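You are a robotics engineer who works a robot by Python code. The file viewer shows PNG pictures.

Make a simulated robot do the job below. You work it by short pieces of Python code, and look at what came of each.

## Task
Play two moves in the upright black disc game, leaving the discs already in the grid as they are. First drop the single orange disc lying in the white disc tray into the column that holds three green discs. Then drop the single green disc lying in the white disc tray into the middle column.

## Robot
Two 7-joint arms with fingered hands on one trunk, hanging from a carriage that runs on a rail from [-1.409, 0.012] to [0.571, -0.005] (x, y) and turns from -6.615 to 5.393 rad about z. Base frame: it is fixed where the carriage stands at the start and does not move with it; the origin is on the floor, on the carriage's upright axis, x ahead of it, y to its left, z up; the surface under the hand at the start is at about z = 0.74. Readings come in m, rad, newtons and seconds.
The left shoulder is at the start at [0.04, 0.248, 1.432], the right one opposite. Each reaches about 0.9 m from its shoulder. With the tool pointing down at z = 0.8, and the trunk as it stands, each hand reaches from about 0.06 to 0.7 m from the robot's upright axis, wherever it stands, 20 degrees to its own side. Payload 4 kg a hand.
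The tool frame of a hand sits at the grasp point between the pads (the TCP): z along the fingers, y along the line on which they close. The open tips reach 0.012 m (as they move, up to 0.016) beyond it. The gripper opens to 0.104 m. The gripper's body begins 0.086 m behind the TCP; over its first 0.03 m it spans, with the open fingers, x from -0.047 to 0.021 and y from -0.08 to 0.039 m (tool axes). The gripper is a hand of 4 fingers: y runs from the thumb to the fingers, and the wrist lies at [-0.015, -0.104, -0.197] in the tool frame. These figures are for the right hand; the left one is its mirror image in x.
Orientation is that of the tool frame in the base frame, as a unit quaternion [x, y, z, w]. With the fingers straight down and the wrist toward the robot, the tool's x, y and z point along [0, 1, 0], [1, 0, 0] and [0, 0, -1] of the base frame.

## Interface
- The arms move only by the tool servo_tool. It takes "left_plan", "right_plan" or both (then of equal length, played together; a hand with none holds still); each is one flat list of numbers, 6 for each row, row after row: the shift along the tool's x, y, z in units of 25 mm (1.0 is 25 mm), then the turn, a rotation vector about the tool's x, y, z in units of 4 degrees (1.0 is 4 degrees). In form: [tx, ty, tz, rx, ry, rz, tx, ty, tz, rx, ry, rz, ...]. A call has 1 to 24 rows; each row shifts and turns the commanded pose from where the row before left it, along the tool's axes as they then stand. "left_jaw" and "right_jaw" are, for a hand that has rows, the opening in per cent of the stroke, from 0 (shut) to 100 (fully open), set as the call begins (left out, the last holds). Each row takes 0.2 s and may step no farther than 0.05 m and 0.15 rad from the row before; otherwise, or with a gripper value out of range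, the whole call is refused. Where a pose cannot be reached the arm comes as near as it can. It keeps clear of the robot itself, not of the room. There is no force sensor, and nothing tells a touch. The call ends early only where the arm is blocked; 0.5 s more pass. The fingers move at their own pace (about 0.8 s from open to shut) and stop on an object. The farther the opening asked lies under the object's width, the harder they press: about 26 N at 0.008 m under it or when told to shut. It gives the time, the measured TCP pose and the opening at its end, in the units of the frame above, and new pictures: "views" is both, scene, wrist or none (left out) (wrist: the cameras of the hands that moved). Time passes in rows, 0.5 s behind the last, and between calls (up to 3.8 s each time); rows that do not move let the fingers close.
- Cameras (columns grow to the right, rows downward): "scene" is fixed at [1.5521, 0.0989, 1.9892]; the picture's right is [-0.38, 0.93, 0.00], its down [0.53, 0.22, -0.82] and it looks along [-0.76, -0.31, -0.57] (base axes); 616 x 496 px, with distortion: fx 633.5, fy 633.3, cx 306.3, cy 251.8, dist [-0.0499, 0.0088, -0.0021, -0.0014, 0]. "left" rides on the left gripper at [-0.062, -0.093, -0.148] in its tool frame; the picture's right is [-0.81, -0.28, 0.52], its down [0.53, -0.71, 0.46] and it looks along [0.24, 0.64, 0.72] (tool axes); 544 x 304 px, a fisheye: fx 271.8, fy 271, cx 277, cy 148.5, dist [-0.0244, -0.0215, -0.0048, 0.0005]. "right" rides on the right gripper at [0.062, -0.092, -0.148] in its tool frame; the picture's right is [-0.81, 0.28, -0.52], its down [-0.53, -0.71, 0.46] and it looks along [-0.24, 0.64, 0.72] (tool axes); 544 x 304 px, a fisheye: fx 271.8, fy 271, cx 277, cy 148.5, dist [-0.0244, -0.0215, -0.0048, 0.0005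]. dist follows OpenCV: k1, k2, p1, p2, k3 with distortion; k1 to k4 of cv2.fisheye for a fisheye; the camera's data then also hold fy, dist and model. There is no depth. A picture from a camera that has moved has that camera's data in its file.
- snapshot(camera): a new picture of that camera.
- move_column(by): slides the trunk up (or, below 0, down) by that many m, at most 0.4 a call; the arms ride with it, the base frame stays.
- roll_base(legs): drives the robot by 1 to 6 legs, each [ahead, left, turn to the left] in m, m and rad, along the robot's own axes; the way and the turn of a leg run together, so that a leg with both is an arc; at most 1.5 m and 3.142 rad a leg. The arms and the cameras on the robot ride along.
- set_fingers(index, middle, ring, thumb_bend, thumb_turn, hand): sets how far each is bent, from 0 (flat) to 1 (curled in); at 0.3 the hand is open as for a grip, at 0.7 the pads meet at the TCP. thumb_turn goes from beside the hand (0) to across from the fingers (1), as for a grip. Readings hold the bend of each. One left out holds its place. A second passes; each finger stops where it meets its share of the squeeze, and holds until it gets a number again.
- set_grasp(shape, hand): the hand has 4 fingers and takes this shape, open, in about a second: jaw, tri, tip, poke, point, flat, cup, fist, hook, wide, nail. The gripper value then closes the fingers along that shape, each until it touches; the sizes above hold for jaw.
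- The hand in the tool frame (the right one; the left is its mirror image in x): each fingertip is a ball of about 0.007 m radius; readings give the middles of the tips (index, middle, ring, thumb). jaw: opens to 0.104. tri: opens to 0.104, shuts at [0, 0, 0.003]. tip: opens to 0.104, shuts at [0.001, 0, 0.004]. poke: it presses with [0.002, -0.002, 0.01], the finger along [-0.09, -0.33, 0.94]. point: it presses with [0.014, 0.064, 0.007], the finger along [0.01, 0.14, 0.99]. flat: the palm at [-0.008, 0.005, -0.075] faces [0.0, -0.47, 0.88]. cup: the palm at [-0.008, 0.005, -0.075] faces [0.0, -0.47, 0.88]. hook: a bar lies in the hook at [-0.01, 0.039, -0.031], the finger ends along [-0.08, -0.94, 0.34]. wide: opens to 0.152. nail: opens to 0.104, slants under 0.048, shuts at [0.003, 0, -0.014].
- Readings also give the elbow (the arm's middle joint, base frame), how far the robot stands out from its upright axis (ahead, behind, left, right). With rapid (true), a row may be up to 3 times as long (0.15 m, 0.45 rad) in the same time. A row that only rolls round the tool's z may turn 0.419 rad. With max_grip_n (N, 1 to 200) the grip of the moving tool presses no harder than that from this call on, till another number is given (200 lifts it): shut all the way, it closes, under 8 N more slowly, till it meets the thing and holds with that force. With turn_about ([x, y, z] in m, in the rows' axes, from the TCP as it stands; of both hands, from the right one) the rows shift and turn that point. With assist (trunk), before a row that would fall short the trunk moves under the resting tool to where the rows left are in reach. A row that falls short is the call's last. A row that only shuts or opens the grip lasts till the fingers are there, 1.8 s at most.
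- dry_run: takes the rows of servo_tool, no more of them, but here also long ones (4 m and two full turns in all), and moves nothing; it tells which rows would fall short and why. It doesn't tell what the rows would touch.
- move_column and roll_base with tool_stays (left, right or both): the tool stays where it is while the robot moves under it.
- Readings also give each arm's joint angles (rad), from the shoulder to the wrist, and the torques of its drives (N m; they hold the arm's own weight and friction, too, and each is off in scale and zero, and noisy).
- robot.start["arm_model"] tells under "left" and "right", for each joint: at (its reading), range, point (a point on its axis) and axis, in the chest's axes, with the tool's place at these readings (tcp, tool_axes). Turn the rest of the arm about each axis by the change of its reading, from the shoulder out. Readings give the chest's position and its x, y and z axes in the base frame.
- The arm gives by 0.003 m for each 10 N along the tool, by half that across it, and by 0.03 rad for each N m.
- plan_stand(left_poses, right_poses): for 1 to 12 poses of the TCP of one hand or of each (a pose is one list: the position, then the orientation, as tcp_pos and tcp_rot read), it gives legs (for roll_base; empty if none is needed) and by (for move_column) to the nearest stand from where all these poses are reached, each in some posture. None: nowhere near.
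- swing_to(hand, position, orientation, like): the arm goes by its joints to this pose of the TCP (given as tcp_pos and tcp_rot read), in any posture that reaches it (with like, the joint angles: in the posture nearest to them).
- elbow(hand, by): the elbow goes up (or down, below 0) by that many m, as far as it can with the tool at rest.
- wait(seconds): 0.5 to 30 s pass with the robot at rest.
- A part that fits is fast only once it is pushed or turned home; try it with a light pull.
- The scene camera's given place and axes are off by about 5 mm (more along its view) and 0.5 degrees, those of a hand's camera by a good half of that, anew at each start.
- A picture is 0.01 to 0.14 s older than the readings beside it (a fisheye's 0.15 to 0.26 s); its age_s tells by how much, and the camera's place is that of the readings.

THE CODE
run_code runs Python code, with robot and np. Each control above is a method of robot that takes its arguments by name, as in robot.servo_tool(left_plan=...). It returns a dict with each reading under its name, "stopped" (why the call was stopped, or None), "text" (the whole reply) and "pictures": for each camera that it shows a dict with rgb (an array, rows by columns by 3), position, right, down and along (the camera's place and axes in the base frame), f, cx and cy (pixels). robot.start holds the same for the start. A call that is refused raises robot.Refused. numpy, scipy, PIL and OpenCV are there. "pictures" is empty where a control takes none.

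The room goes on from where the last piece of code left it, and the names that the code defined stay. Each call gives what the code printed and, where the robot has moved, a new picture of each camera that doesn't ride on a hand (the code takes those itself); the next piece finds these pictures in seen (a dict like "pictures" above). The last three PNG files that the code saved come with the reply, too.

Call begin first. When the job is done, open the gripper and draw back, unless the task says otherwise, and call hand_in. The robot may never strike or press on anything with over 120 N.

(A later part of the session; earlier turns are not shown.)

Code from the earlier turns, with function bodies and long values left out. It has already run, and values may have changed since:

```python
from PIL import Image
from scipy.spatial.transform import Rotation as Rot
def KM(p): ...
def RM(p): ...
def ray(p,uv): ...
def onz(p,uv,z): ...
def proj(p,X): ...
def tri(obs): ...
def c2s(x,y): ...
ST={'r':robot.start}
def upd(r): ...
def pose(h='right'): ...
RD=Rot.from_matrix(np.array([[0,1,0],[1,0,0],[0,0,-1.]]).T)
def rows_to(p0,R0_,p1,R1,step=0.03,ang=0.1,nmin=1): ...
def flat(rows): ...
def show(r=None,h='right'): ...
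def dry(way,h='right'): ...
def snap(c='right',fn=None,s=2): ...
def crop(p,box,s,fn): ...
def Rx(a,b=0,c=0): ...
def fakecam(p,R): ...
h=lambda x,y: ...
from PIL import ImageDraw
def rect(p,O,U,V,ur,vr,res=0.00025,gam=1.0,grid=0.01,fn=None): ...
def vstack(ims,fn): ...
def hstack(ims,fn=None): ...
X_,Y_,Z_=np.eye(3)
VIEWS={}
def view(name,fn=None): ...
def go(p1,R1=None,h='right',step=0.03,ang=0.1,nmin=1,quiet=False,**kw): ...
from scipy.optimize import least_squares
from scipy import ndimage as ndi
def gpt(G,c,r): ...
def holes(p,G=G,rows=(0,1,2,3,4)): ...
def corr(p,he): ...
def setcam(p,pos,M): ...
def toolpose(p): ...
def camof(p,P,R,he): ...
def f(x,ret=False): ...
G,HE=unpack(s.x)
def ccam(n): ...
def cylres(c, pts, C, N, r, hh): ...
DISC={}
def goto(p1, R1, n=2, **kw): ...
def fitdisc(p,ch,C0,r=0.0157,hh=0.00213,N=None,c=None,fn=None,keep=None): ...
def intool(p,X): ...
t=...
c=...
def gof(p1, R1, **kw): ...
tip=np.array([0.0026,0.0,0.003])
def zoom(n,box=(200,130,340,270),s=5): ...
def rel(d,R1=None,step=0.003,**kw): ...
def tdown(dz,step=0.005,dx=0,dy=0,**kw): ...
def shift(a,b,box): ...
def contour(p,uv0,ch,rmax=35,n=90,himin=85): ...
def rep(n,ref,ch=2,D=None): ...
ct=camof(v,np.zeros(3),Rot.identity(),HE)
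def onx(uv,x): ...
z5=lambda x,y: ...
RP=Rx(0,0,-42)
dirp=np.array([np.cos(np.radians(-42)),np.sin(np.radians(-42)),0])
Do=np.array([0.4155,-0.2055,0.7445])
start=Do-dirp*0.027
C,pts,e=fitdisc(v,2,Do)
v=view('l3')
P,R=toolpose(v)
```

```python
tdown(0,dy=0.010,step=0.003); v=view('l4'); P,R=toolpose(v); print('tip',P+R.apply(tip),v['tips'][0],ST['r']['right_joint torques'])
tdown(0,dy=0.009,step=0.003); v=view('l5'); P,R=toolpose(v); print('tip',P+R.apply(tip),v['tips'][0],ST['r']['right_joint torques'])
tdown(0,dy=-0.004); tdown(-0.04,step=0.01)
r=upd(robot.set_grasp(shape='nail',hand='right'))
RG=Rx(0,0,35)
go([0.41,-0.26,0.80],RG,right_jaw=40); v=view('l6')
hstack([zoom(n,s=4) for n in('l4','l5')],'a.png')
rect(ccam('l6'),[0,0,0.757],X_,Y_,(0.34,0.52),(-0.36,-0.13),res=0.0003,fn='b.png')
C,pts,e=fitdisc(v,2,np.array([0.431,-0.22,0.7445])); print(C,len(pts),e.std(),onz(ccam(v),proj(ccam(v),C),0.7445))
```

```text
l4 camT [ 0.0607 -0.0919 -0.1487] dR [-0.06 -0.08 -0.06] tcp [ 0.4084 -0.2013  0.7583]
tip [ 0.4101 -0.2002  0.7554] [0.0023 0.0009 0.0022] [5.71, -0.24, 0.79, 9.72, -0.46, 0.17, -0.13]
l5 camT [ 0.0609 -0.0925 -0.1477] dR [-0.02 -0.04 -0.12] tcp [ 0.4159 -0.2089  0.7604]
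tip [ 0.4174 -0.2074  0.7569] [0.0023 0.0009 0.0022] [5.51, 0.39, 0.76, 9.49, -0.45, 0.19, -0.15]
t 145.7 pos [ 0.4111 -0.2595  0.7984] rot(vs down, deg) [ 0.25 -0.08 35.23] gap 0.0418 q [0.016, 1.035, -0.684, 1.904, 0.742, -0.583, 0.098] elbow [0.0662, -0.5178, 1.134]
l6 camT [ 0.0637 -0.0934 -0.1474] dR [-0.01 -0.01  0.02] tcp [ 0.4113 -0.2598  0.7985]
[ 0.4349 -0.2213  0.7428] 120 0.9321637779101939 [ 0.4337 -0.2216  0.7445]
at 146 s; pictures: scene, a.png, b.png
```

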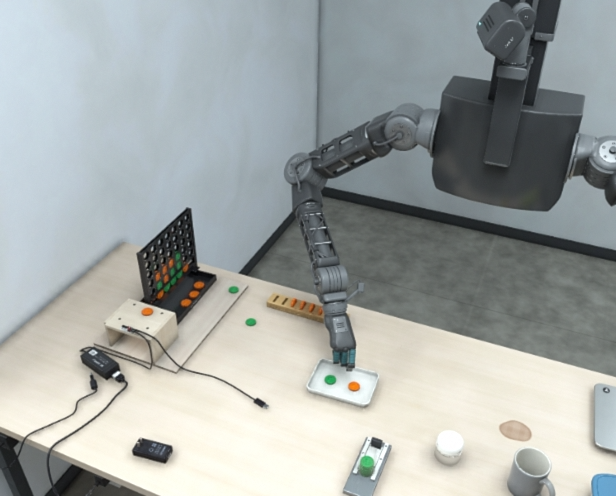

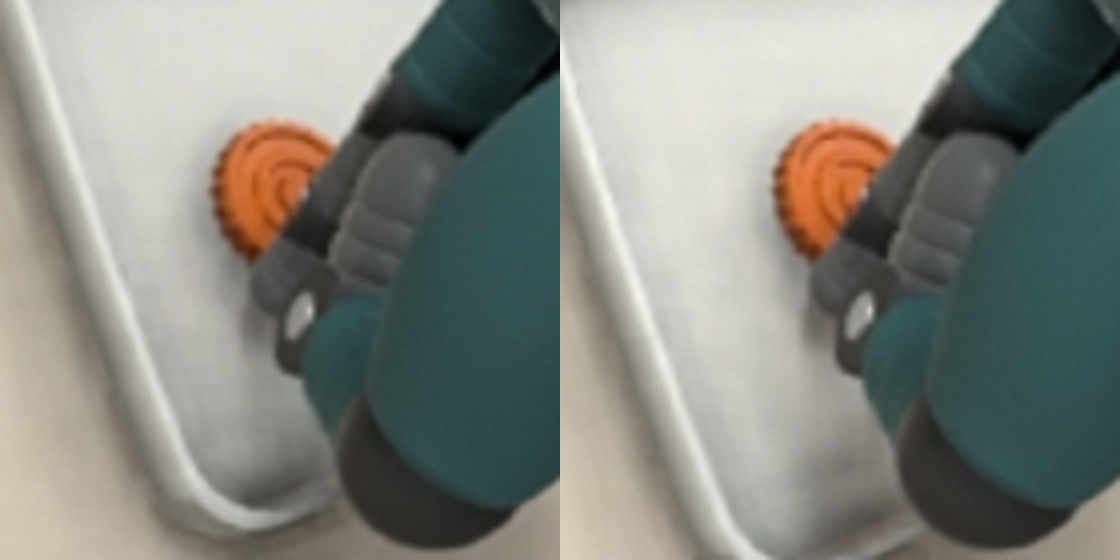

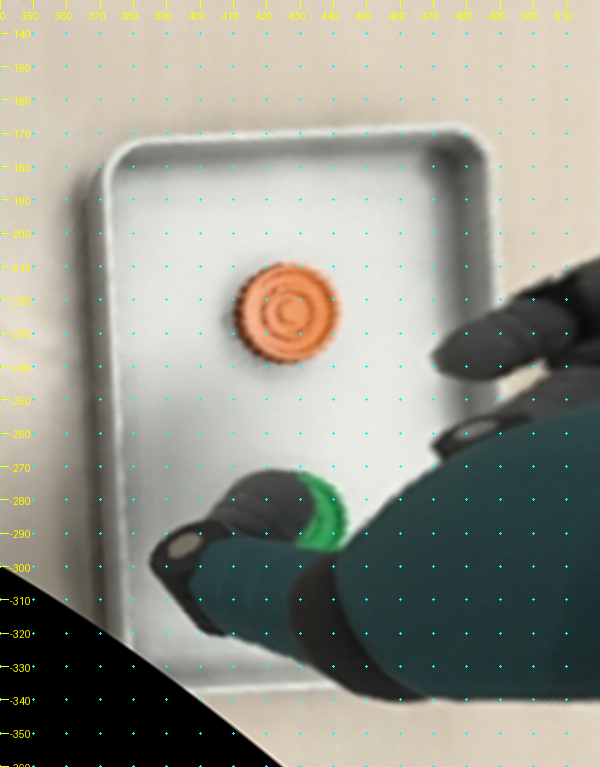

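```python
MID=np.array([0.0012,0,-0.0143]); RG=Rx(0,0,42); Do=np.array([0.434,-0.2215,0.7445])
def rep(n,ch=2,D=None):
    v=VIEWS[n]; P,R=toolpose(v); C,pts,e=fitdisc(v,ch,Do if D is None else D)
    Cz=onz(ccam(v),proj(ccam(v),C),0.7438)
    print('  tipz %.4f'%(P+R.apply(MID))[2],'disc in tool',(intool(v,C)*1000).round(1),(intool(v,Cz)*1000).round(1),len(pts),v['tips'][0]*1000,v['tips'][3]*1000,ST['r']['right_joint torques'],ST['r']['right_finger_gap'])
    return intool(v,Cz)
gof([*Do[:2],0.78]-RG.apply(MID),RG,step=0.012); view('n0'); e=rep('n0')
tdown(0.02,dx=e[0]-MID[0],dy=e[1]); view('n1'); e=rep('n1')
tdown(0.005,dx=0.7*(e[0]-MID[0]),dy=0.7*e[1]); view('n2'); e=rep('n2')
tdown(0.002); view('n3'); e=rep('n3')
hstack([zoom(n,(220,140,340,290),4) for n in('n1','n2','n3')],'a.png')
```

```text
t 147.9 pos [ 0.4359 -0.223   0.7662] rot(vs down, deg) [ 0.25  0.08 41.74] gap 0.0418 q [0.169, 0.887, -0.81, 1.735, 0.838, -0.593, -0.12] elbow [0.0961, -0.4822, 1.098]
n0 camT [ 0.0622 -0.0917 -0.1476] dR [-0.14 -0.17  0.04] tcp [ 0.4361 -0.2227  0.7664]
  tipz 0.7803 disc in tool [ 1.1  0.6 22.2] [ 1.1  0.6 22.2] 104 [  1.1  29.  -13.6] [  1.2 -29.2 -15.4] [8.3, 11.66, 4.71, 6.54, -0.02, 0.65, -0.1] 0.0418
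n1 camT [ 0.0615 -0.0942 -0.1487] dR [-0.05 -0.19 -0.02] tcp [ 0.4353 -0.2211  0.7465]
  tipz 0.7609 disc in tool [0.1 0.5 2.8] [0.1 0.6 2.8] 105 [  1.1  29.  -13.6] [  1.2 -29.2 -15.4] [8.4, 11.46, 4.27, 7.04, 0.03, 0.63, -0.11] 0.0418
n2 camT [ 0.0615 -0.0919 -0.1492] dR [-0.01 -0.08 -0.04] tcp [ 0.4362 -0.2222  0.7412]
  tipz 0.7558 disc in tool [ 0.8  0.2 -1.5] [ 1.2 -0.3 -2.3] 78 [  1.1  29.  -13.6] [  1.2 -29.2 -15.4] [8.66, 10.79, 4.2, 6.78, -0.01, 0.61, -0.16] 0.0418
n3 camT [ 0.0615 -0.0929 -0.1498] dR [ 0.01 -0.04 -0.01] tcp [ 0.4364 -0.2216  0.7384]
  tipz 0.7533 disc in tool [ 0.9 -0.1 -3.9] [ 1.3 -0.7 -4.8] 68 [  1.1  29.  -13.6] [  1.2 -29.2 -15.4] [8.45, 10.88, 4.44, 6.81, 0.0, 0.67, -0.11] 0.0418
at 153 s; pictures: scene, a.png
```

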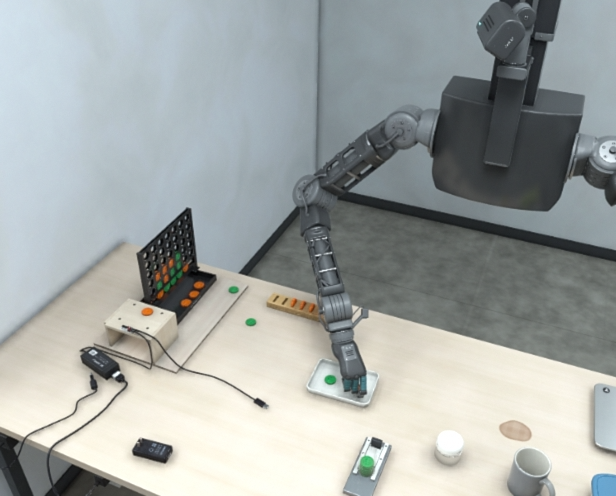

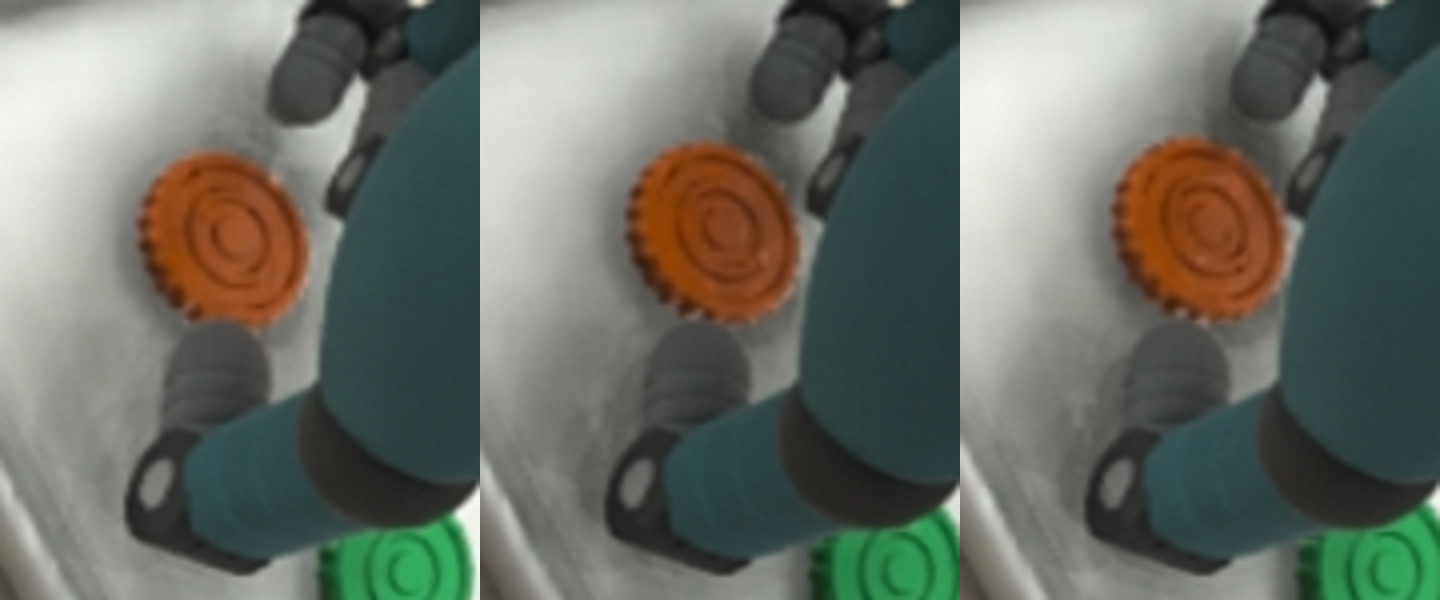

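```python
ns=[]
for i in range(4):
    tdown(0.0012); n='n%d'%(4+i); view(n); rep(n); ns.append(n)
    tq=ST['r']['right_joint torques']
    if tq[3]<5.6 and tq[5]<0.4: break
hstack([zoom(n,(220,140,340,290),4) for n in (['n3']+ns)[-3:]],'a.png')
```

```text
n4 camT [ 0.0613 -0.0929 -0.1487] dR [-0.03 -0.14  0.02] tcp [ 0.4366 -0.2214  0.7382]
  tipz 0.7526 disc in tool [ 0.4  0.9 -3.9] [ 1.1 -0.2 -5.5] 65 [  1.1  29.  -13.6] [  1.2 -29.2 -15.4] [8.21, 10.99, 4.54, 6.76, 0.02, 0.65, -0.15] 0.0418
n5 camT [ 0.0618 -0.0916 -0.1482] dR [ 0.16  0.1  -0.05] tcp [ 0.4366 -0.2224  0.7378]
  tipz 0.7518 disc in tool [ 1.3 -0.6 -7.2] [ 0.9  0.  -6.3] 47 [  1.1  29.  -13.6] [  1.2 -29.2 -15.4] [8.08, 10.17, 4.25, 6.83, 0.01, 0.58, -0.14] 0.0417
n6 camT [ 0.062  -0.093  -0.1481] dR [-0.1  -0.02 -0.08] tcp [ 0.4368 -0.2224  0.7374]
  tipz 0.7515 disc in tool [ 1.2 -0.4 -7.4] [ 0.8  0.1 -6.6] 41 [  1.1  29.  -13.6] [  1.2 -29.2 -15.4] [7.85, 10.45, 4.03, 5.03, -0.02, 0.25, -0.17] 0.0418
at 156 s; pictures: scene, a.png
```

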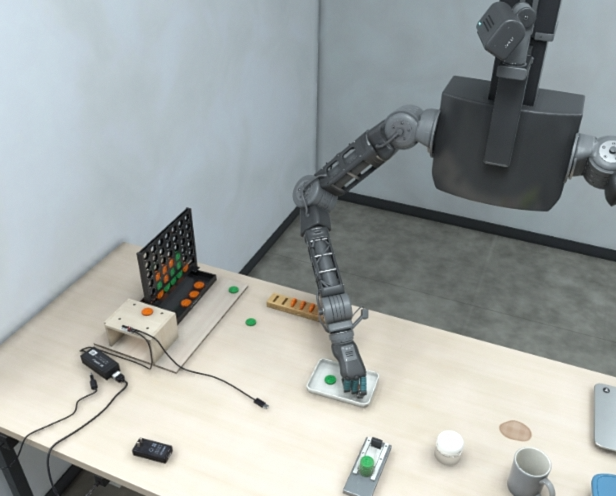

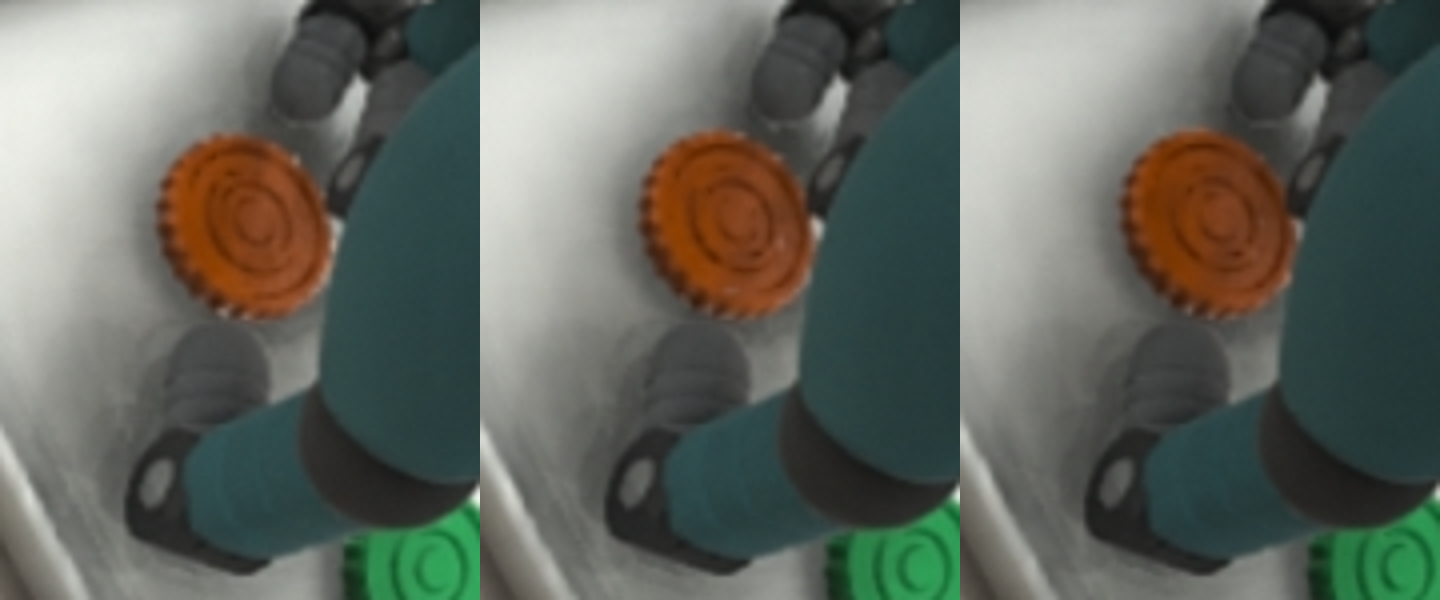

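```python
r=upd(robot.servo_tool(right_plan=[0]*36,right_jaw=0,max_grip_n=5)); print(r['right_finger_gap']); view('n7'); rep('n7')
hstack([zoom(n,(220,140,340,290),5) for n in('n6','n7')],'a.png')
```

```text
0.0274
n7 camT [ 0.061  -0.0928 -0.1479] dR [ 0.03 -0.03 -0.06] tcp [ 0.4363 -0.222   0.7376]
  tipz 0.7515 disc in tool [ 2.2 -0.9 -7.6] [ 1.7 -0.2 -6.6] 37 [  3.1  19.8 -13.8] [  2.2 -22.4 -14.8] [7.59, 10.35, 3.83, 6.26, 0.03, 0.41, -0.11] 0.0272
at 159 s; pictures: scene, a.png
```

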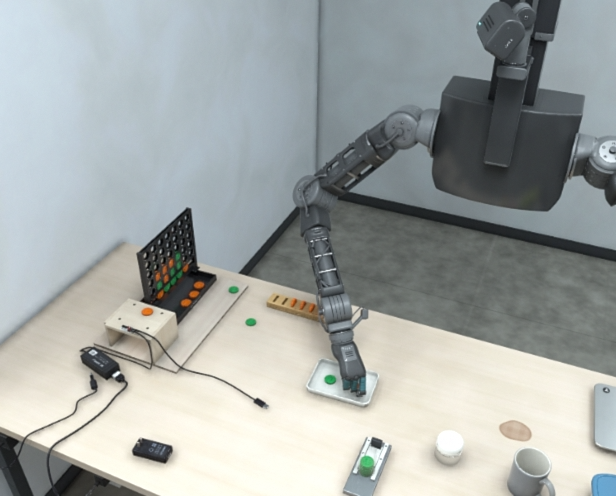

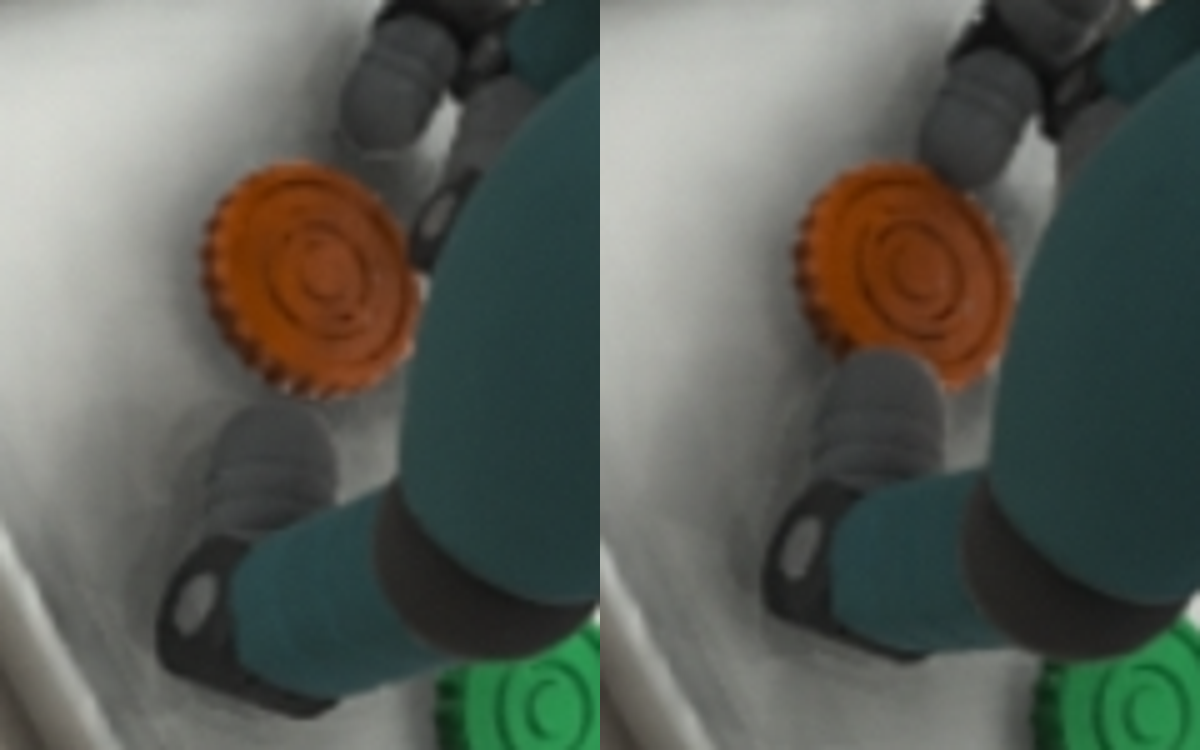

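```python
tdown(-0.008,step=0.008); view('n8'); rep('n8')
hstack([zoom(n,(220,140,340,290),5) for n in('n7','n8')],'a.png')
```

```text
n8 camT [ 0.0625 -0.0917 -0.1487] dR [-0.13 -0.01 -0.11] tcp [ 0.4361 -0.2237  0.744 ]
  tipz 0.7584 disc in tool [ 2.2 -0.9 -6.7] [-0.9  3.6  0.3] 54 [  3.1  19.8 -13.8] [  2.2 -22.4 -14.8] [8.99, 10.87, 4.36, 6.69, 0.0, 0.64, -0.12] 0.0269
at 160 s; pictures: scene, a.png
```

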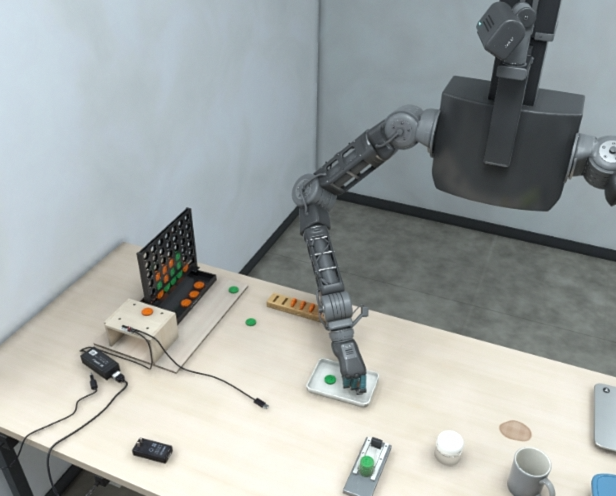

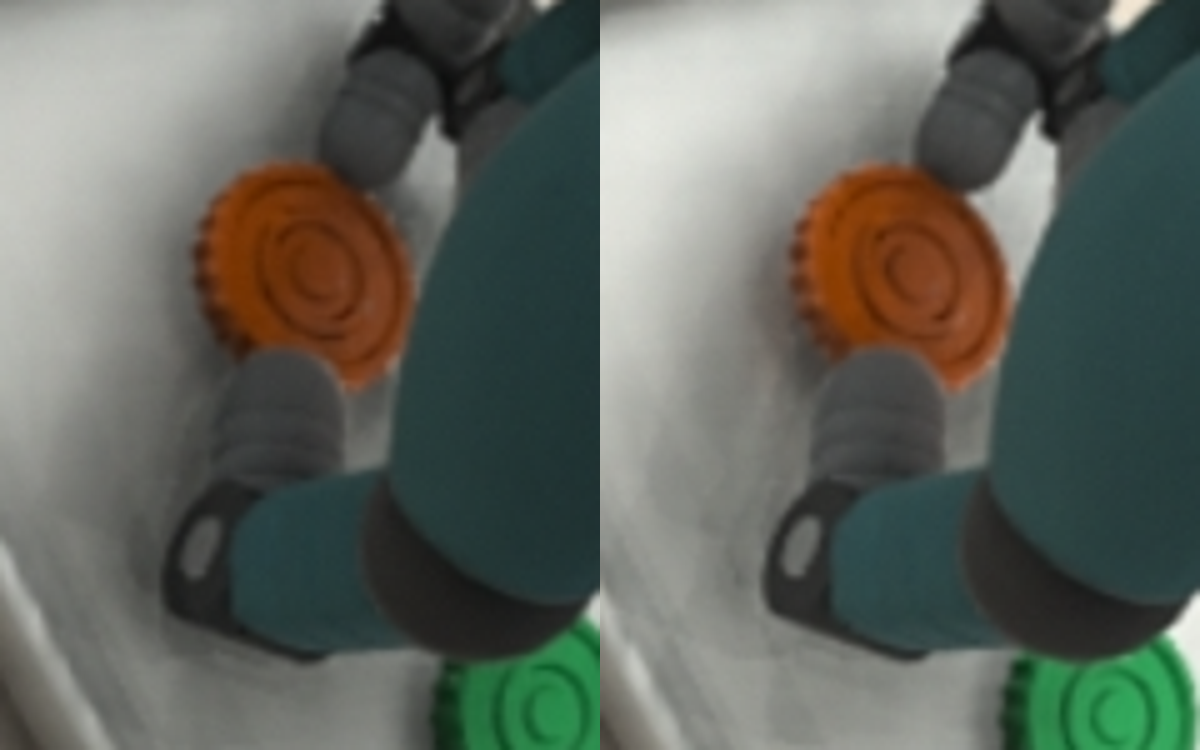

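```python
tdown(-0.012,step=0.006); view('n9'); rep('n9')
upd(robot.wait(seconds=8)); view('n10'); rep('n10')
print(shift(VIEWS['n8'],VIEWS['n9'],(270,180,298,208)),shift(VIEWS['n9'],VIEWS['n10'],(270,180,298,208)))
hstack([zoom(n,(240,150,320,230),8) for n in('n9','n10')],'a.png')
```

```text
n9 camT [ 0.0617 -0.0921 -0.1478] dR [-0.08  0.08 -0.11] tcp [ 0.436  -0.2223  0.7553]
  tipz 0.7692 disc in tool [ 2.  -0.5 -6.3] [-5.6 10.8 11.1] 80 [  3.1  19.8 -13.8] [  2.2 -22.4 -14.8] [8.38, 10.15, 4.19, 6.43, -0.03, 0.67, -0.06] 0.0269
n10 camT [ 0.0617 -0.0922 -0.1478] dR [-0.09  0.09 -0.11] tcp [ 0.4361 -0.2222  0.7553]
  tipz 0.7692 disc in tool [ 2.  -0.6 -6.3] [-5.6 10.8 11.1] 73 [  3.1  19.8 -13.8] [  2.2 -22.4 -14.8] [8.69, 10.66, 4.59, 6.85, 0.04, 0.68, -0.12] 0.0269
(array([0.06, 0.36], dtype=float32), 0.888) (array([-0.01, -0.02], dtype=float32), 0.999)
at 170 s; pictures: scene, a.png
```

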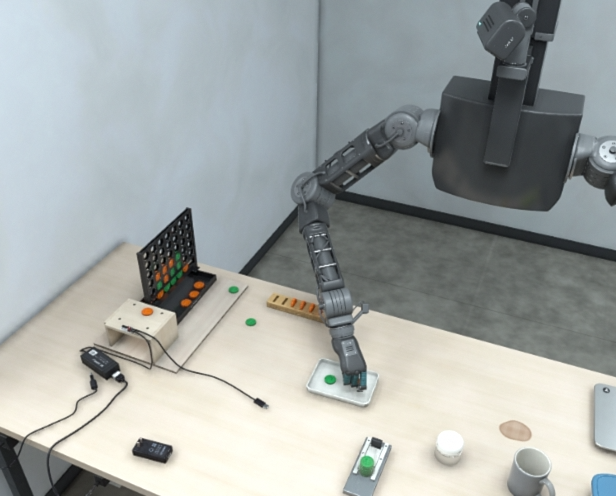

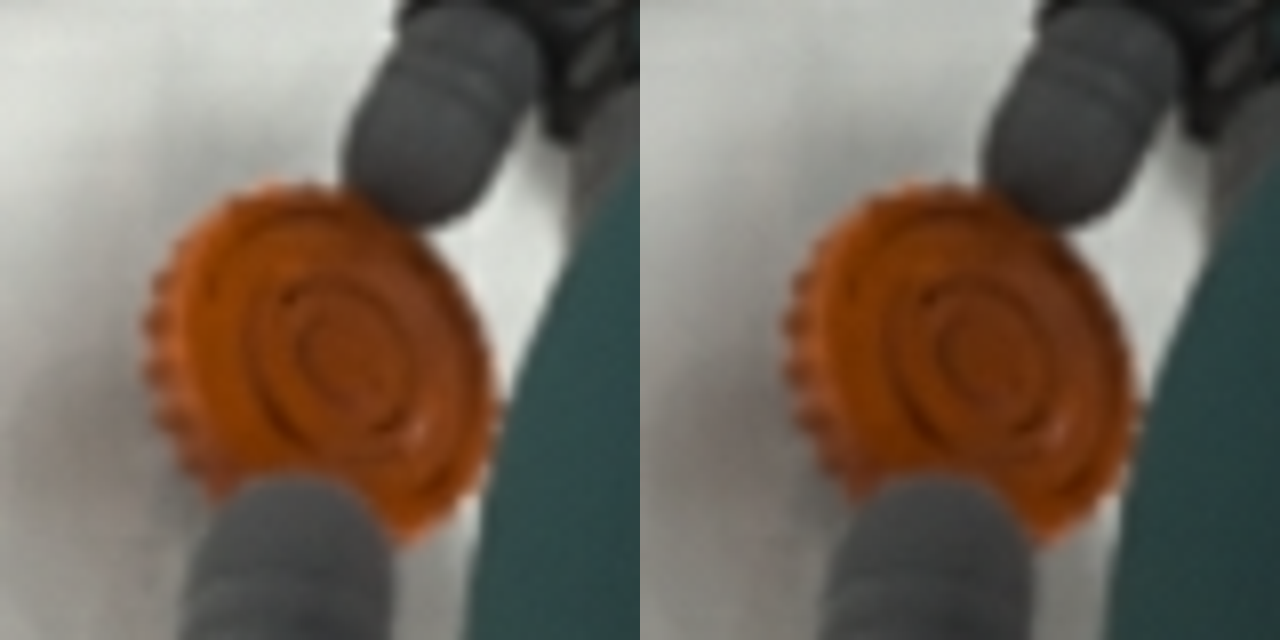

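```python
def fithand(n,ch,C0=(0.002,-0.0005,-0.0063),r=0.0157,hh=0.00213,free=True,keep=None,draw=None,himin=105,N0=(0,0)):
    v=VIEWS[n]; c=camof(v,np.zeros(3),Rot.identity(),HE)
    pts=contour(c,proj(c,np.array(C0)),ch,rmax=42,n=180,himin=himin)
    if keep is not None: pts=pts[keep(pts)]
    nv=lambda x:np.array([x[3],x[4],1.])
    fun=lambda x:np.r_[cylres(c,pts,x[:3],nv(x),r,hh)/0.0002,(x[3:]-N0)/(0.2 if free else 1e-4)]
    s=least_squares(fun,np.r_[C0,N0],x_scale=[.001,.001,.001,.02,.02],loss='soft_l1')
    sd=np.sqrt(np.diag(np.linalg.inv(s.jac.T@s.jac)))
    print(n,'C',(s.x[:3]*1000).round(2),'tilt x,y deg',np.degrees(s.x[3:]).round(1),'sd',(sd[:3]*1000).round(2),np.degrees(sd[3:]).round(1),len(pts),s.fun.std().round(2))
    if draw:
        box=(240,150,320,230); im=zoom(n,box,8); d=ImageDraw.Draw(im)
        for q in pts:
            u=(q-box[:2]+.5)*8; d.ellipse([u[0]-1,u[1]-1,u[0]+1,u[1]+1],fill=(0,0,255))
        N=nv(s.x)/np.linalg.norm(nv(s.x)); a=np.cross(N,Y_); a/=np.linalg.norm(a); b=np.cross(N,a); t=np.linspace(0,2*np.pi,90)
        for sg in(-1,1):
            uv=(proj(c,s.x[:3]+sg*hh*N+r*(np.cos(t)[:,None]*a+np.sin(t)[:,None]*b))-box[:2]+.5)*8
            for u in uv: d.point(tuple(u),fill=(255,255,0))
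        return s.x,im
    return s.x
for n in('n0','n1','n2','n3'): fithand(n,2,C0=intool(VIEWS[n],Do))
for n in('n8','n9','n10'): fithand(n,2)
tdown(-0.04,step=0.008); view('n11')
x,im=fithand('n11',2,draw=True); fithand('n11',2,free=False); im.save('a.png')
```

```text
n0 C [ 1.08  0.79 22.39] tilt x,y deg [-1.1 -0.8] sd [0.18 0.31 0.53] [0.6 0.5] 129 0.96
n1 C [0.01 0.78 3.05] tilt x,y deg [-0.9 -0.4] sd [0.15 0.25 0.37] [0.4 0.5] 127 1.04
n2 C [-0.45  3.06  1.89] tilt x,y deg [-4.1 -3.5] sd [0.63 1.32 1.77] [1.6 1.2] 57 0.88
n3 C [ 2.23 -2.64 -7.52] tilt x,y deg [ 1.6 -2.9] sd [0.32 0.63 0.88] [0.8 1.3] 53 0.83
n8 C [ 1.62  0.25 -4.95] tilt x,y deg [-2.4  0.6] sd [0.21 0.39 0.59] [0.8 1.3] 61 0.85
n9 C [ 1.76 -0.3  -5.8 ] tilt x,y deg [-1.  -0.1] sd [0.16 0.26 0.39] [0.5 0.7] 105 1.05
n10 C [ 1.74 -0.24 -5.84] tilt x,y deg [-1.4 -1. ] sd [0.16 0.26 0.43] [0.5 1. ] 82 0.84
n11 camT [ 0.0623 -0.0932 -0.1487] dR [-0.08  0.12 -0.06] tcp [ 0.4358 -0.2234  0.7959]
n11 C [ 1.66 -1.1  -5.59] tilt x,y deg [-1.4  1.5] sd [0.16 0.27 0.42] [0.6 0.6] 111 1.05
n11 C [ 2.33 -2.23 -7.36] tilt x,y deg [-0.  0.] sd [0.1  0.18 0.26] [0. 0.] 111 1.27
at 172 s; pictures: scene, a.png
```

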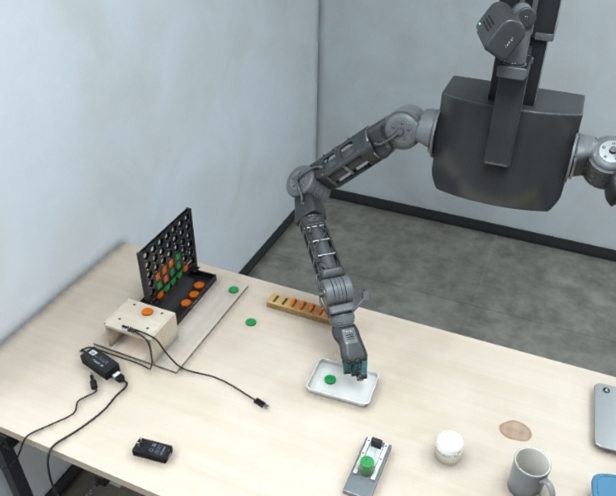

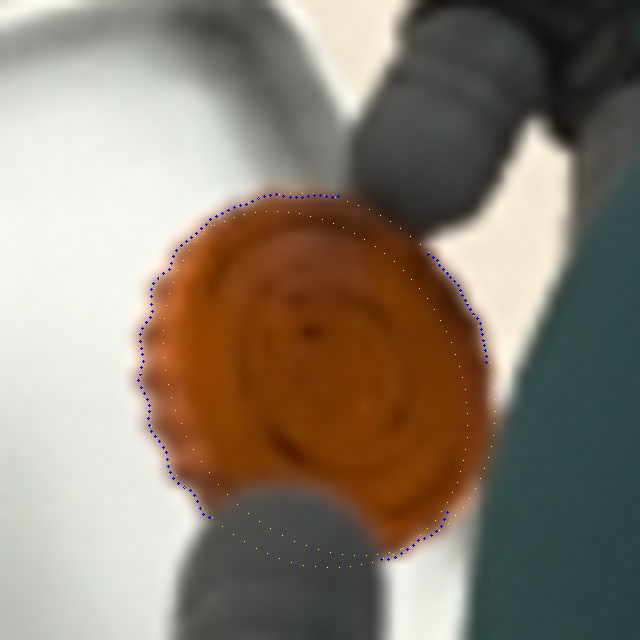

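```python
RIg=Rx(-90,0,0.8)
dry([([0.42,-0.28,0.92],Rx(0,0,20)),([0.33,-0.55,1.05],Rx(-40)),([0.274,-0.76,1.06],RIg),([0.274,-0.858,1.01],RIg)])
go([0.42,-0.28,0.92],Rx(0,0,20),step=0.015,ang=0.05)
go([0.33,-0.55,1.05],Rx(-40),step=0.015,ang=0.05); view('c0'); print(ST['r']['right_finger_gap'])
assert ST['r']['right_finger_gap']>0.02
go([0.274,-0.77,1.06],RIg,step=0.015,ang=0.05); view('c1','b.png'); print(ST['r']['right_finger_gap'],VIEWS['c1']['tips'])
x0,im0=fithand('c0',2,draw=True); x1,im1=fithand('c1',2,draw=True); hstack([im0,im1],'a.png')
```

```text
9 every row is in reach
right fingertips at the last pose, as now bent (base frame): [[0.294, -0.843, 1.008], [0.27, -0.8, 1.019], [0.268, -0.793, 1.035], [0.252, -0.844, 1.008]]
t 174.4 pos [ 0.4183 -0.2798  0.92  ] rot(vs down, deg) [ 0.08 -0.24 20.36] gap 0.0255 q [-0.068, 1.229, -0.44, 2.218, 0.648, -0.822, 0.565] elbow [0.0584, -0.5486, 1.1916]
t 179.0 pos [ 0.3297 -0.5497  1.0499] rot(vs down, deg) [-40.13  -0.08  -0.33] gap 0.0255 q [0.075, 2.25, -0.864, 2.468, 0.152, -0.894, 1.429] elbow [0.0452, -0.5152, 1.5023]
c0 camT [ 0.0622 -0.0908 -0.1484] dR [-0.04 -0.02 -0.04] tcp [ 0.3296 -0.5498  1.0499]
0.0255
t 183.5 pos [ 0.2734 -0.7679  1.0615] rot(vs down, deg) [-90.11  -0.27   0.63] gap 0.0255 q [-0.162, 1.979, -1.103, 1.983, -0.456, -1.445, 1.33] elbow [0.0692, -0.5556, 1.4165]
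c1 camT [ 0.0629 -0.0917 -0.1465] dR [-0.08 -0.07 -0.17] tcp [ 0.2734 -0.7677  1.0613]
0.0255 [[ 0.0032  0.0184 -0.0145]
 [-0.0091 -0.0025 -0.0572]
 [-0.026  -0.0051 -0.0643]
 [ 0.0018 -0.0211 -0.0141]]
c0 C [ 2.22 -1.51 -4.31] tilt x,y deg [0.5 5.3] sd [0.48 0.95 1.34] [1.1 1.4] 84 1.08
c1 C [ 1.63 -0.29 -2.58] tilt x,y deg [-0.2  6.2] sd [0.15 0.25 0.37] [0.6 0.6] 123 1.58
at 184 s; pictures: scene, b.png, a.png
```

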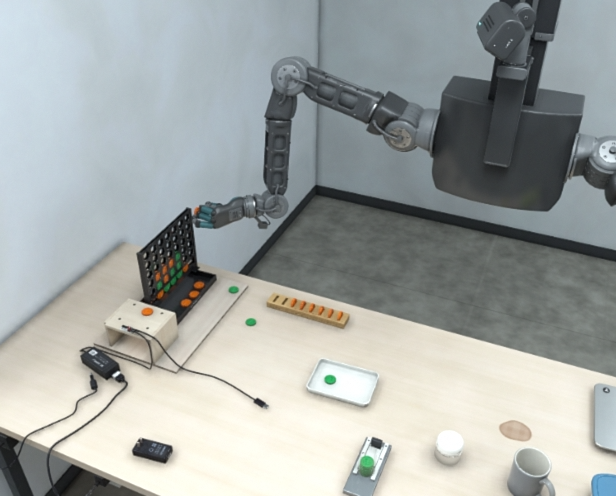

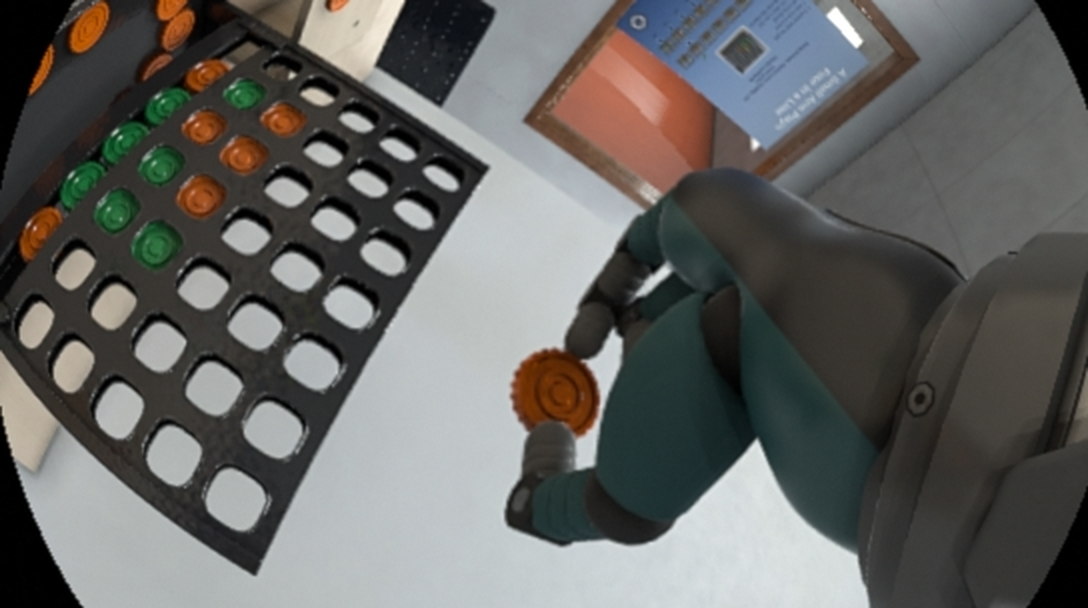

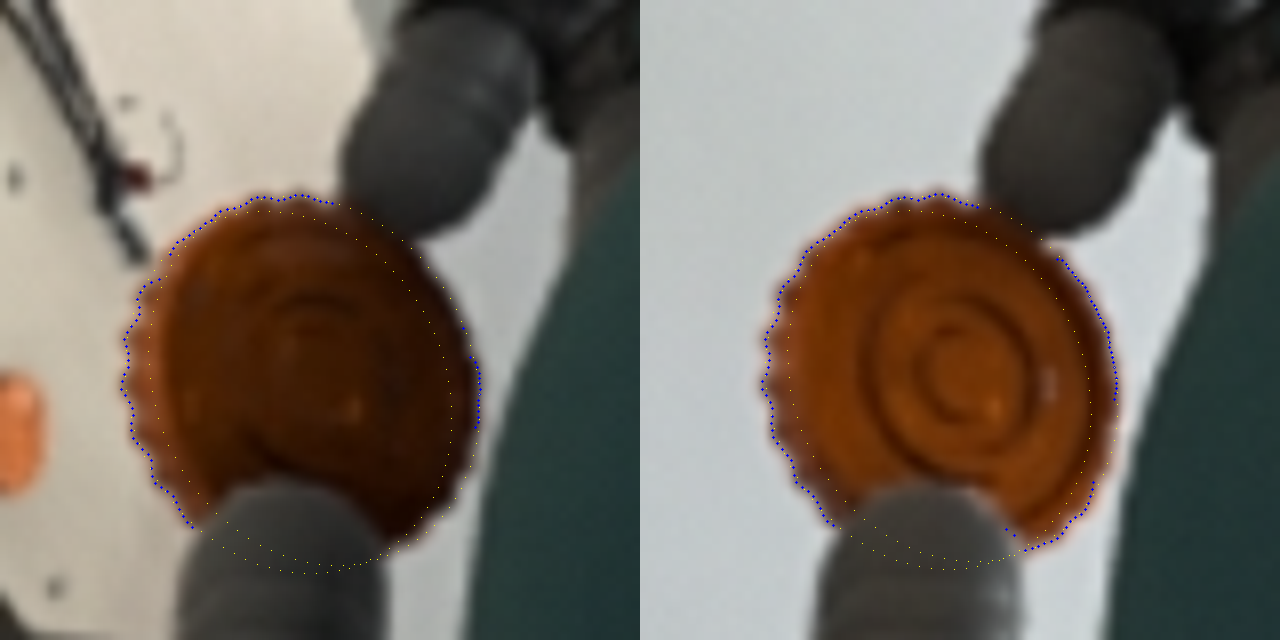

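```python
def sil(c,pts,C,N,hh):
    d=ray(c,pts); o=c['position']; N=N/np.linalg.norm(N)
    dn=d@N; a=o+d*(((C-o)@N)/dn)[:,None]-C; w=d/dn[:,None]-N
    t=np.clip(-(a*w).sum(1)/np.maximum((w*w).sum(1),1e-9),-hh,hh); q=a+w*t[:,None]
    e1=np.cross(Y_,N); e1/=np.linalg.norm(e1); e2=np.cross(N,e1)
    return np.linalg.norm(q,axis=1),np.arctan2(q@e2,q@e1),t
import matplotlib; matplotlib.use('Agg'); import matplotlib.pyplot as plt
fig,ax=plt.subplots(5,1,figsize=(13,11))
for a,(n,ch,D) in zip(ax,(('p3',0,DISC['g'][:3]),('p2',2,DISC['o'][:3]),('n0',2,Do),('n1',2,Do))):
    c=ccam(n); C,_,_=fitdisc(VIEWS[n],ch,D); pts=contour(c,proj(c,C),ch,rmax=42,n=360,himin=105)
    rr,th,t=sil(c,pts,C,Z_,0.00213); a.scatter(np.degrees(th),rr*1000,c=t,s=8); a.set_ylim(14.8,16.6); a.set_title(n)
    print(n,max(range(15,45),key=lambda k:abs(((rr-rr.mean())*np.exp(1j*k*th)).sum())))
c=camof(VIEWS['c1'],np.zeros(3),Rot.identity(),HE); pts=contour(c,proj(c,x1[:3]),2,rmax=42,n=360,himin=105)
rr,th,t=sil(c,pts,x1[:3],np.r_[x1[3:],1],0.00213); ax[4].scatter(np.degrees(th),rr*1000,c=t,s=8); ax[4].set_ylim(14.8,16.6)
plt.tight_layout(); plt.savefig('a.png',dpi=90); plt.close()
```

```text
Traceback (most recent call last):
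  File "code42", line 8, in <module>
    import matplotlib; matplotlib.use('Agg'); import matplotlib.pyplot as plt
    ^^^^^^^^^^^^^^^^^
ModuleNotFoundError: No module named 'matplotlib'
at 184 s; pictures: none, as the robot has not moved
```

```python
def plot(th,rr,t,title):
    im=Image.new('RGB',(1200,200),'white'); d=ImageDraw.Draw(im); d.text((5,5),title,fill='black')
    for r_ in(15,15.5,16,16.5): y=200-(r_-14.7)*100; d.line([0,y,1200,y],fill=(200,200,200)); d.text((2,y),str(r_),fill='black')
    for a,b,c in zip(th,rr,t):
        x=(a+np.pi)/2/np.pi*1200; y=200-(b*1000-14.7)*100; d.ellipse([x-1.5,y-1.5,x+1.5,y+1.5],fill='red' if c>0 else 'blue')
    return im
ims=[]
for (n,ch,D) in (('p3',0,DISC['g'][:3]),('p2',2,DISC['o'][:3]),('n0',2,Do),('n1',2,Do)):
    c=ccam(n); C,_,_=fitdisc(VIEWS[n],ch,D); pts=contour(c,proj(c,C),ch,rmax=42,n=360,himin=105)
    rr,th,t=sil(c,pts,C,Z_,0.00213); ims.append(plot(th,rr,t,n))
    print(n,max(range(15,45),key=lambda k:abs(((rr-rr.mean())*np.exp(1j*k*th)).sum())))
c=camof(VIEWS['c1'],np.zeros(3),Rot.identity(),HE); pts=contour(c,proj(c,x1[:3]),2,rmax=42,n=360,himin=105)
rr,th,t=sil(c,pts,x1[:3],np.r_[x1[3:],1],0.00213); ims.append(plot(th,rr,t,'c1'))
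vstack(ims,'a.png')
```

```text
p3 24
p2 24
n0 24
n1 15
at 184 s; pictures: a.png
```

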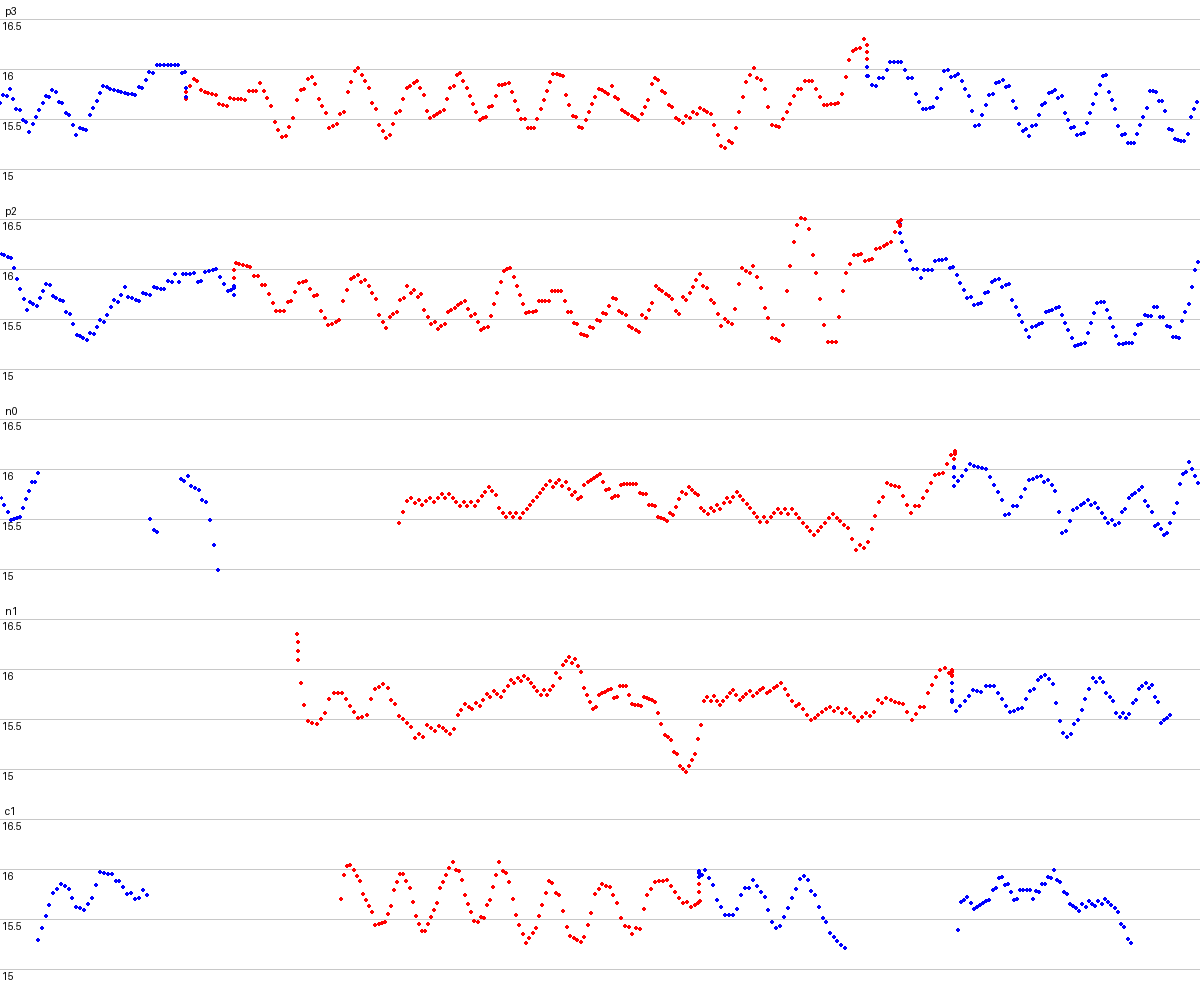

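```python
SS=3
def prep(c,ch,C0,N0=Z_,himin=95,half=34,excl=()):
    u0,v0=proj(c,C0).round().astype(int); x0,y0=u0-half,v0-half; W=2*half
    img=c['rgb'][y0:y0+W,x0:x0+W].astype(np.float32); g=img[...,ch]
    xs=(np.arange(W*SS)+.5)/SS-.5; xx,yy=np.meshgrid(x0+xs,y0+xs)
    D=ray(c,np.c_[xx.ravel(),yy.ravel()])
    col=(img[...,0]-np.maximum(img[...,1],img[...,2]))>24 if ch==2 else (img[...,1]-np.maximum(img[...,0],img[...,2]*1.15))>12
    col&=g<np.percentile(g[col],50)+60
    lab,_=ndi.label(ndi.binary_closing(col,iterations=2)); m=ndi.binary_fill_holes(lab==lab[half,half])
    dout=ndi.distance_transform_edt(~m); din=ndi.distance_transform_edt(m)
    nc=lambda w,s:ndi.gaussian_filter(g*w,s)/np.maximum(ndi.gaussian_filter(w.astype(np.float32),s),1e-6)
    zone=(dout>=3)&(dout<=5); dark=zone&(g<himin)
    bg=nc(zone&~dark,1.5); fg=nc((din>=2.5)&(din<=4.5),1.5)
    ok=(dout<=3)&(din<=3.5)&(ndi.distance_transform_edt(~dark)>5.5 if dark.any() else True)
    gx,gy=np.meshgrid(x0+np.arange(W),y0+np.arange(W))
    for (ex,ey,er) in excl: ok&=np.hypot(gx-ex,gy-ey)>er
    return dict(o=c['position'],D=D,W=W,al=(bg-g)/np.maximum(bg-fg,20),ok=ok,img=img)
def synth(P,C,tilt,phi,sh,sig):
    r0,am,hh=sh; N=np.r_[tilt,1.]; N/=np.linalg.norm(N); e1=np.cross(Y_,N); e1/=np.linalg.norm(e1); e2=np.cross(N,e1)
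    d=P['D']; o=P['o']; dn=d@N; a=o+d*(((C-o)@N)/dn)[:,None]-C; w=d/dn[:,None]-N
    ax,ay,wx,wy=a@e1,a@e2,w@e1,w@e2; best=np.full(len(d),1.); near=np.abs(np.hypot(ax,ay)-r0)<0.006
    best[~near]=np.hypot(ax,ay)[~near]-r0; b=np.full(near.sum(),1.)
    for t in np.linspace(-hh,hh,7):
        qx=ax[near]+wx[near]*t; qy=ay[near]+wy[near]*t
        b=np.minimum(b,np.hypot(qx,qy)-r0-am*np.cos(24*np.arctan2(qy,qx)+phi))
    best[near]=b
    al=np.clip(0.5-best/0.0003,0,1).reshape(P['W']*SS,-1)
    al=ndi.gaussian_filter(al,abs(sig)*SS)
    return al.reshape(P['W'],SS,P['W'],SS).mean((1,3))
def pres(P,*a): return (synth(P,*a)-P['al'])[P['ok']]/0.05
def bestphi(P,C,tilt,sh): return min(np.arange(8)*np.pi/4,key=lambda ph:(pres(P,C,tilt,ph,sh,0.6)**2).sum())
SH=np.array([0.0156,0.0004,0.0023])
for nm,ch,vs in(('g',0,('p0','p1','p3','p4','p5')),('o',2,('p0','p1','p2','p4','p5'))):
    Ps=[]; X0=[]
    for n in vs:
        c=ccam(n); C,_,_=fitdisc(VIEWS[n],ch,DISC[nm][:3]); C=onz(c,proj(c,C),0.7445); Ps.append(prep(c,ch,C,half=26)); X0+=[*(C-DISC[nm][:3])]
    ph=bestphi(Ps[2],DISC[nm][:3]+X0[6:9],np.zeros(2),SH)
    def ff(x):
        out=[]
        for i,P in enumerate(Ps):
            d=x[8+3*i:11+3*i]; out+=[pres(P,x[:3]+d,np.zeros(2),x[6],x[3:6],x[7])/3,d/0.0006]
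        return np.concatenate(out)
    s=least_squares(ff,np.r_[DISC[nm][:3],SH,ph,0.6,X0],x_scale=np.r_[[1e-3]*6,1,.3,[1e-3]*15],diff_step=None,max_nfev=15)
    print(nm,s.x[:6]*1000,s.x[6:8],s.fun.std()*3,(s.x[8:]*1000).round(1))
```

```text
g [ 424.9249 -273.7891  744.092    15.6082    0.4198    2.3595] [5.6816 0.78  ] 1.4011164851067204 [-1.2 -0.5  1.1  0.9 -0.2 -0.1 -0.5  0.2 -0.4  0.5 -0.3 -0.2  0.3  0.7 -0.3]
o [ 423.3669 -203.7367  740.5971   16.6004   -0.1346    1.7832] [-3.6605  0.6605] 10.955873916549706 [-5.6 -1.9  5.6 -0.6  0.2 -0.3  1.1 -0.7 -3.1  2.9  0.7 -2.1  2.3  1.7 -0. ]
at 184 s; pictures: none, as the robot has not moved
```

```python
SH=np.array([0.0156,0.00042,0.00236])
def fit2(n,ch,C0,t0=(0,0),himin=100,draw=False,excl=(),sh=None):
    sh=SH if sh is None else sh
    c=camof(VIEWS[n],np.zeros(3),Rot.identity(),HE); C0=np.array(C0,float); t0=np.array(t0,float)
    P=prep(c,ch,C0,himin=himin,excl=excl)
    best=None
    for ph in (0,np.pi*2/3,np.pi*4/3):
        s=least_squares(lambda x:pres(P,x[:3]/1000,x[3:5]/57.3,x[5],sh,x[6]),np.r_[C0*1000,t0*57.3,ph,0.7],x_scale=[1,1,1,2,2,1,.3],loss='soft_l1',max_nfev=25,diff_step=None)
        if best is None or s.cost<best.cost: best=s
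    s=best; sd=np.sqrt(np.diag(np.linalg.inv(s.jac.T@s.jac)))*2
    print(n,'C',s.x[:3].round(2),'tilt',s.x[3:5].round(1),'phi,sig',(s.x[5]%(2*np.pi)).round(2),s.x[6].round(2),'sd',sd[:5].round(2),'n',P['ok'].sum(),'rms',s.fun.std().round(2))
    x=np.r_[s.x[:3]/1000,s.x[3:5]/57.3]
    if draw:
        e=(synth(P,x[:3],x[3:5],s.x[5],sh,s.x[6])-P['al']); im=P['img'].copy()
        im[P['ok']]=np.clip(128+e[P['ok']]*500,0,255)[:,None]
        return x,Image.fromarray(im.astype(np.uint8)).resize((408,408),Image.NEAREST)
    return x
ims=[]
for n,C0,t0 in(('n9',(.002,-.0005,-.006),(0,0)),('n11',(.002,-.001,-.006),(0,0)),('c0',(.002,-.001,-.004),(0,.09)),('c1',(.002,-.001,-.004),(0,.09))):
    x,im=fit2(n,2,C0,t0,draw=True,excl=[(276,222,15)]); ims.append(im)
hstack(ims,'a.png')
```

```text
n9 C [ 0.8   1.19 -3.63] tilt [-1.9  0. ] phi,sig 5.79 1.09 sd [0.16 0.28 0.42 0.78 0.83] n 409 rms 5.68
n11 C [ 0.75  0.33 -3.48] tilt [-0.6  3.4] phi,sig 5.74 1.02 sd [0.15 0.26 0.38 0.92 0.78] n 431 rms 2.39
c0 C [ 0.95  0.58 -1.39] tilt [-0.7  9.2] phi,sig 6.09 0.98 sd [0.52 1.01 1.38 1.57 2.71] n 321 rms 6.42
c1 C [ 1.4  -0.09 -2.24] tilt [0.8 6.6] phi,sig 5.92 0.98 sd [0.14 0.26 0.38 0.75 0.61] n 465 rms 4.07
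at 184 s; pictures: a.png
```

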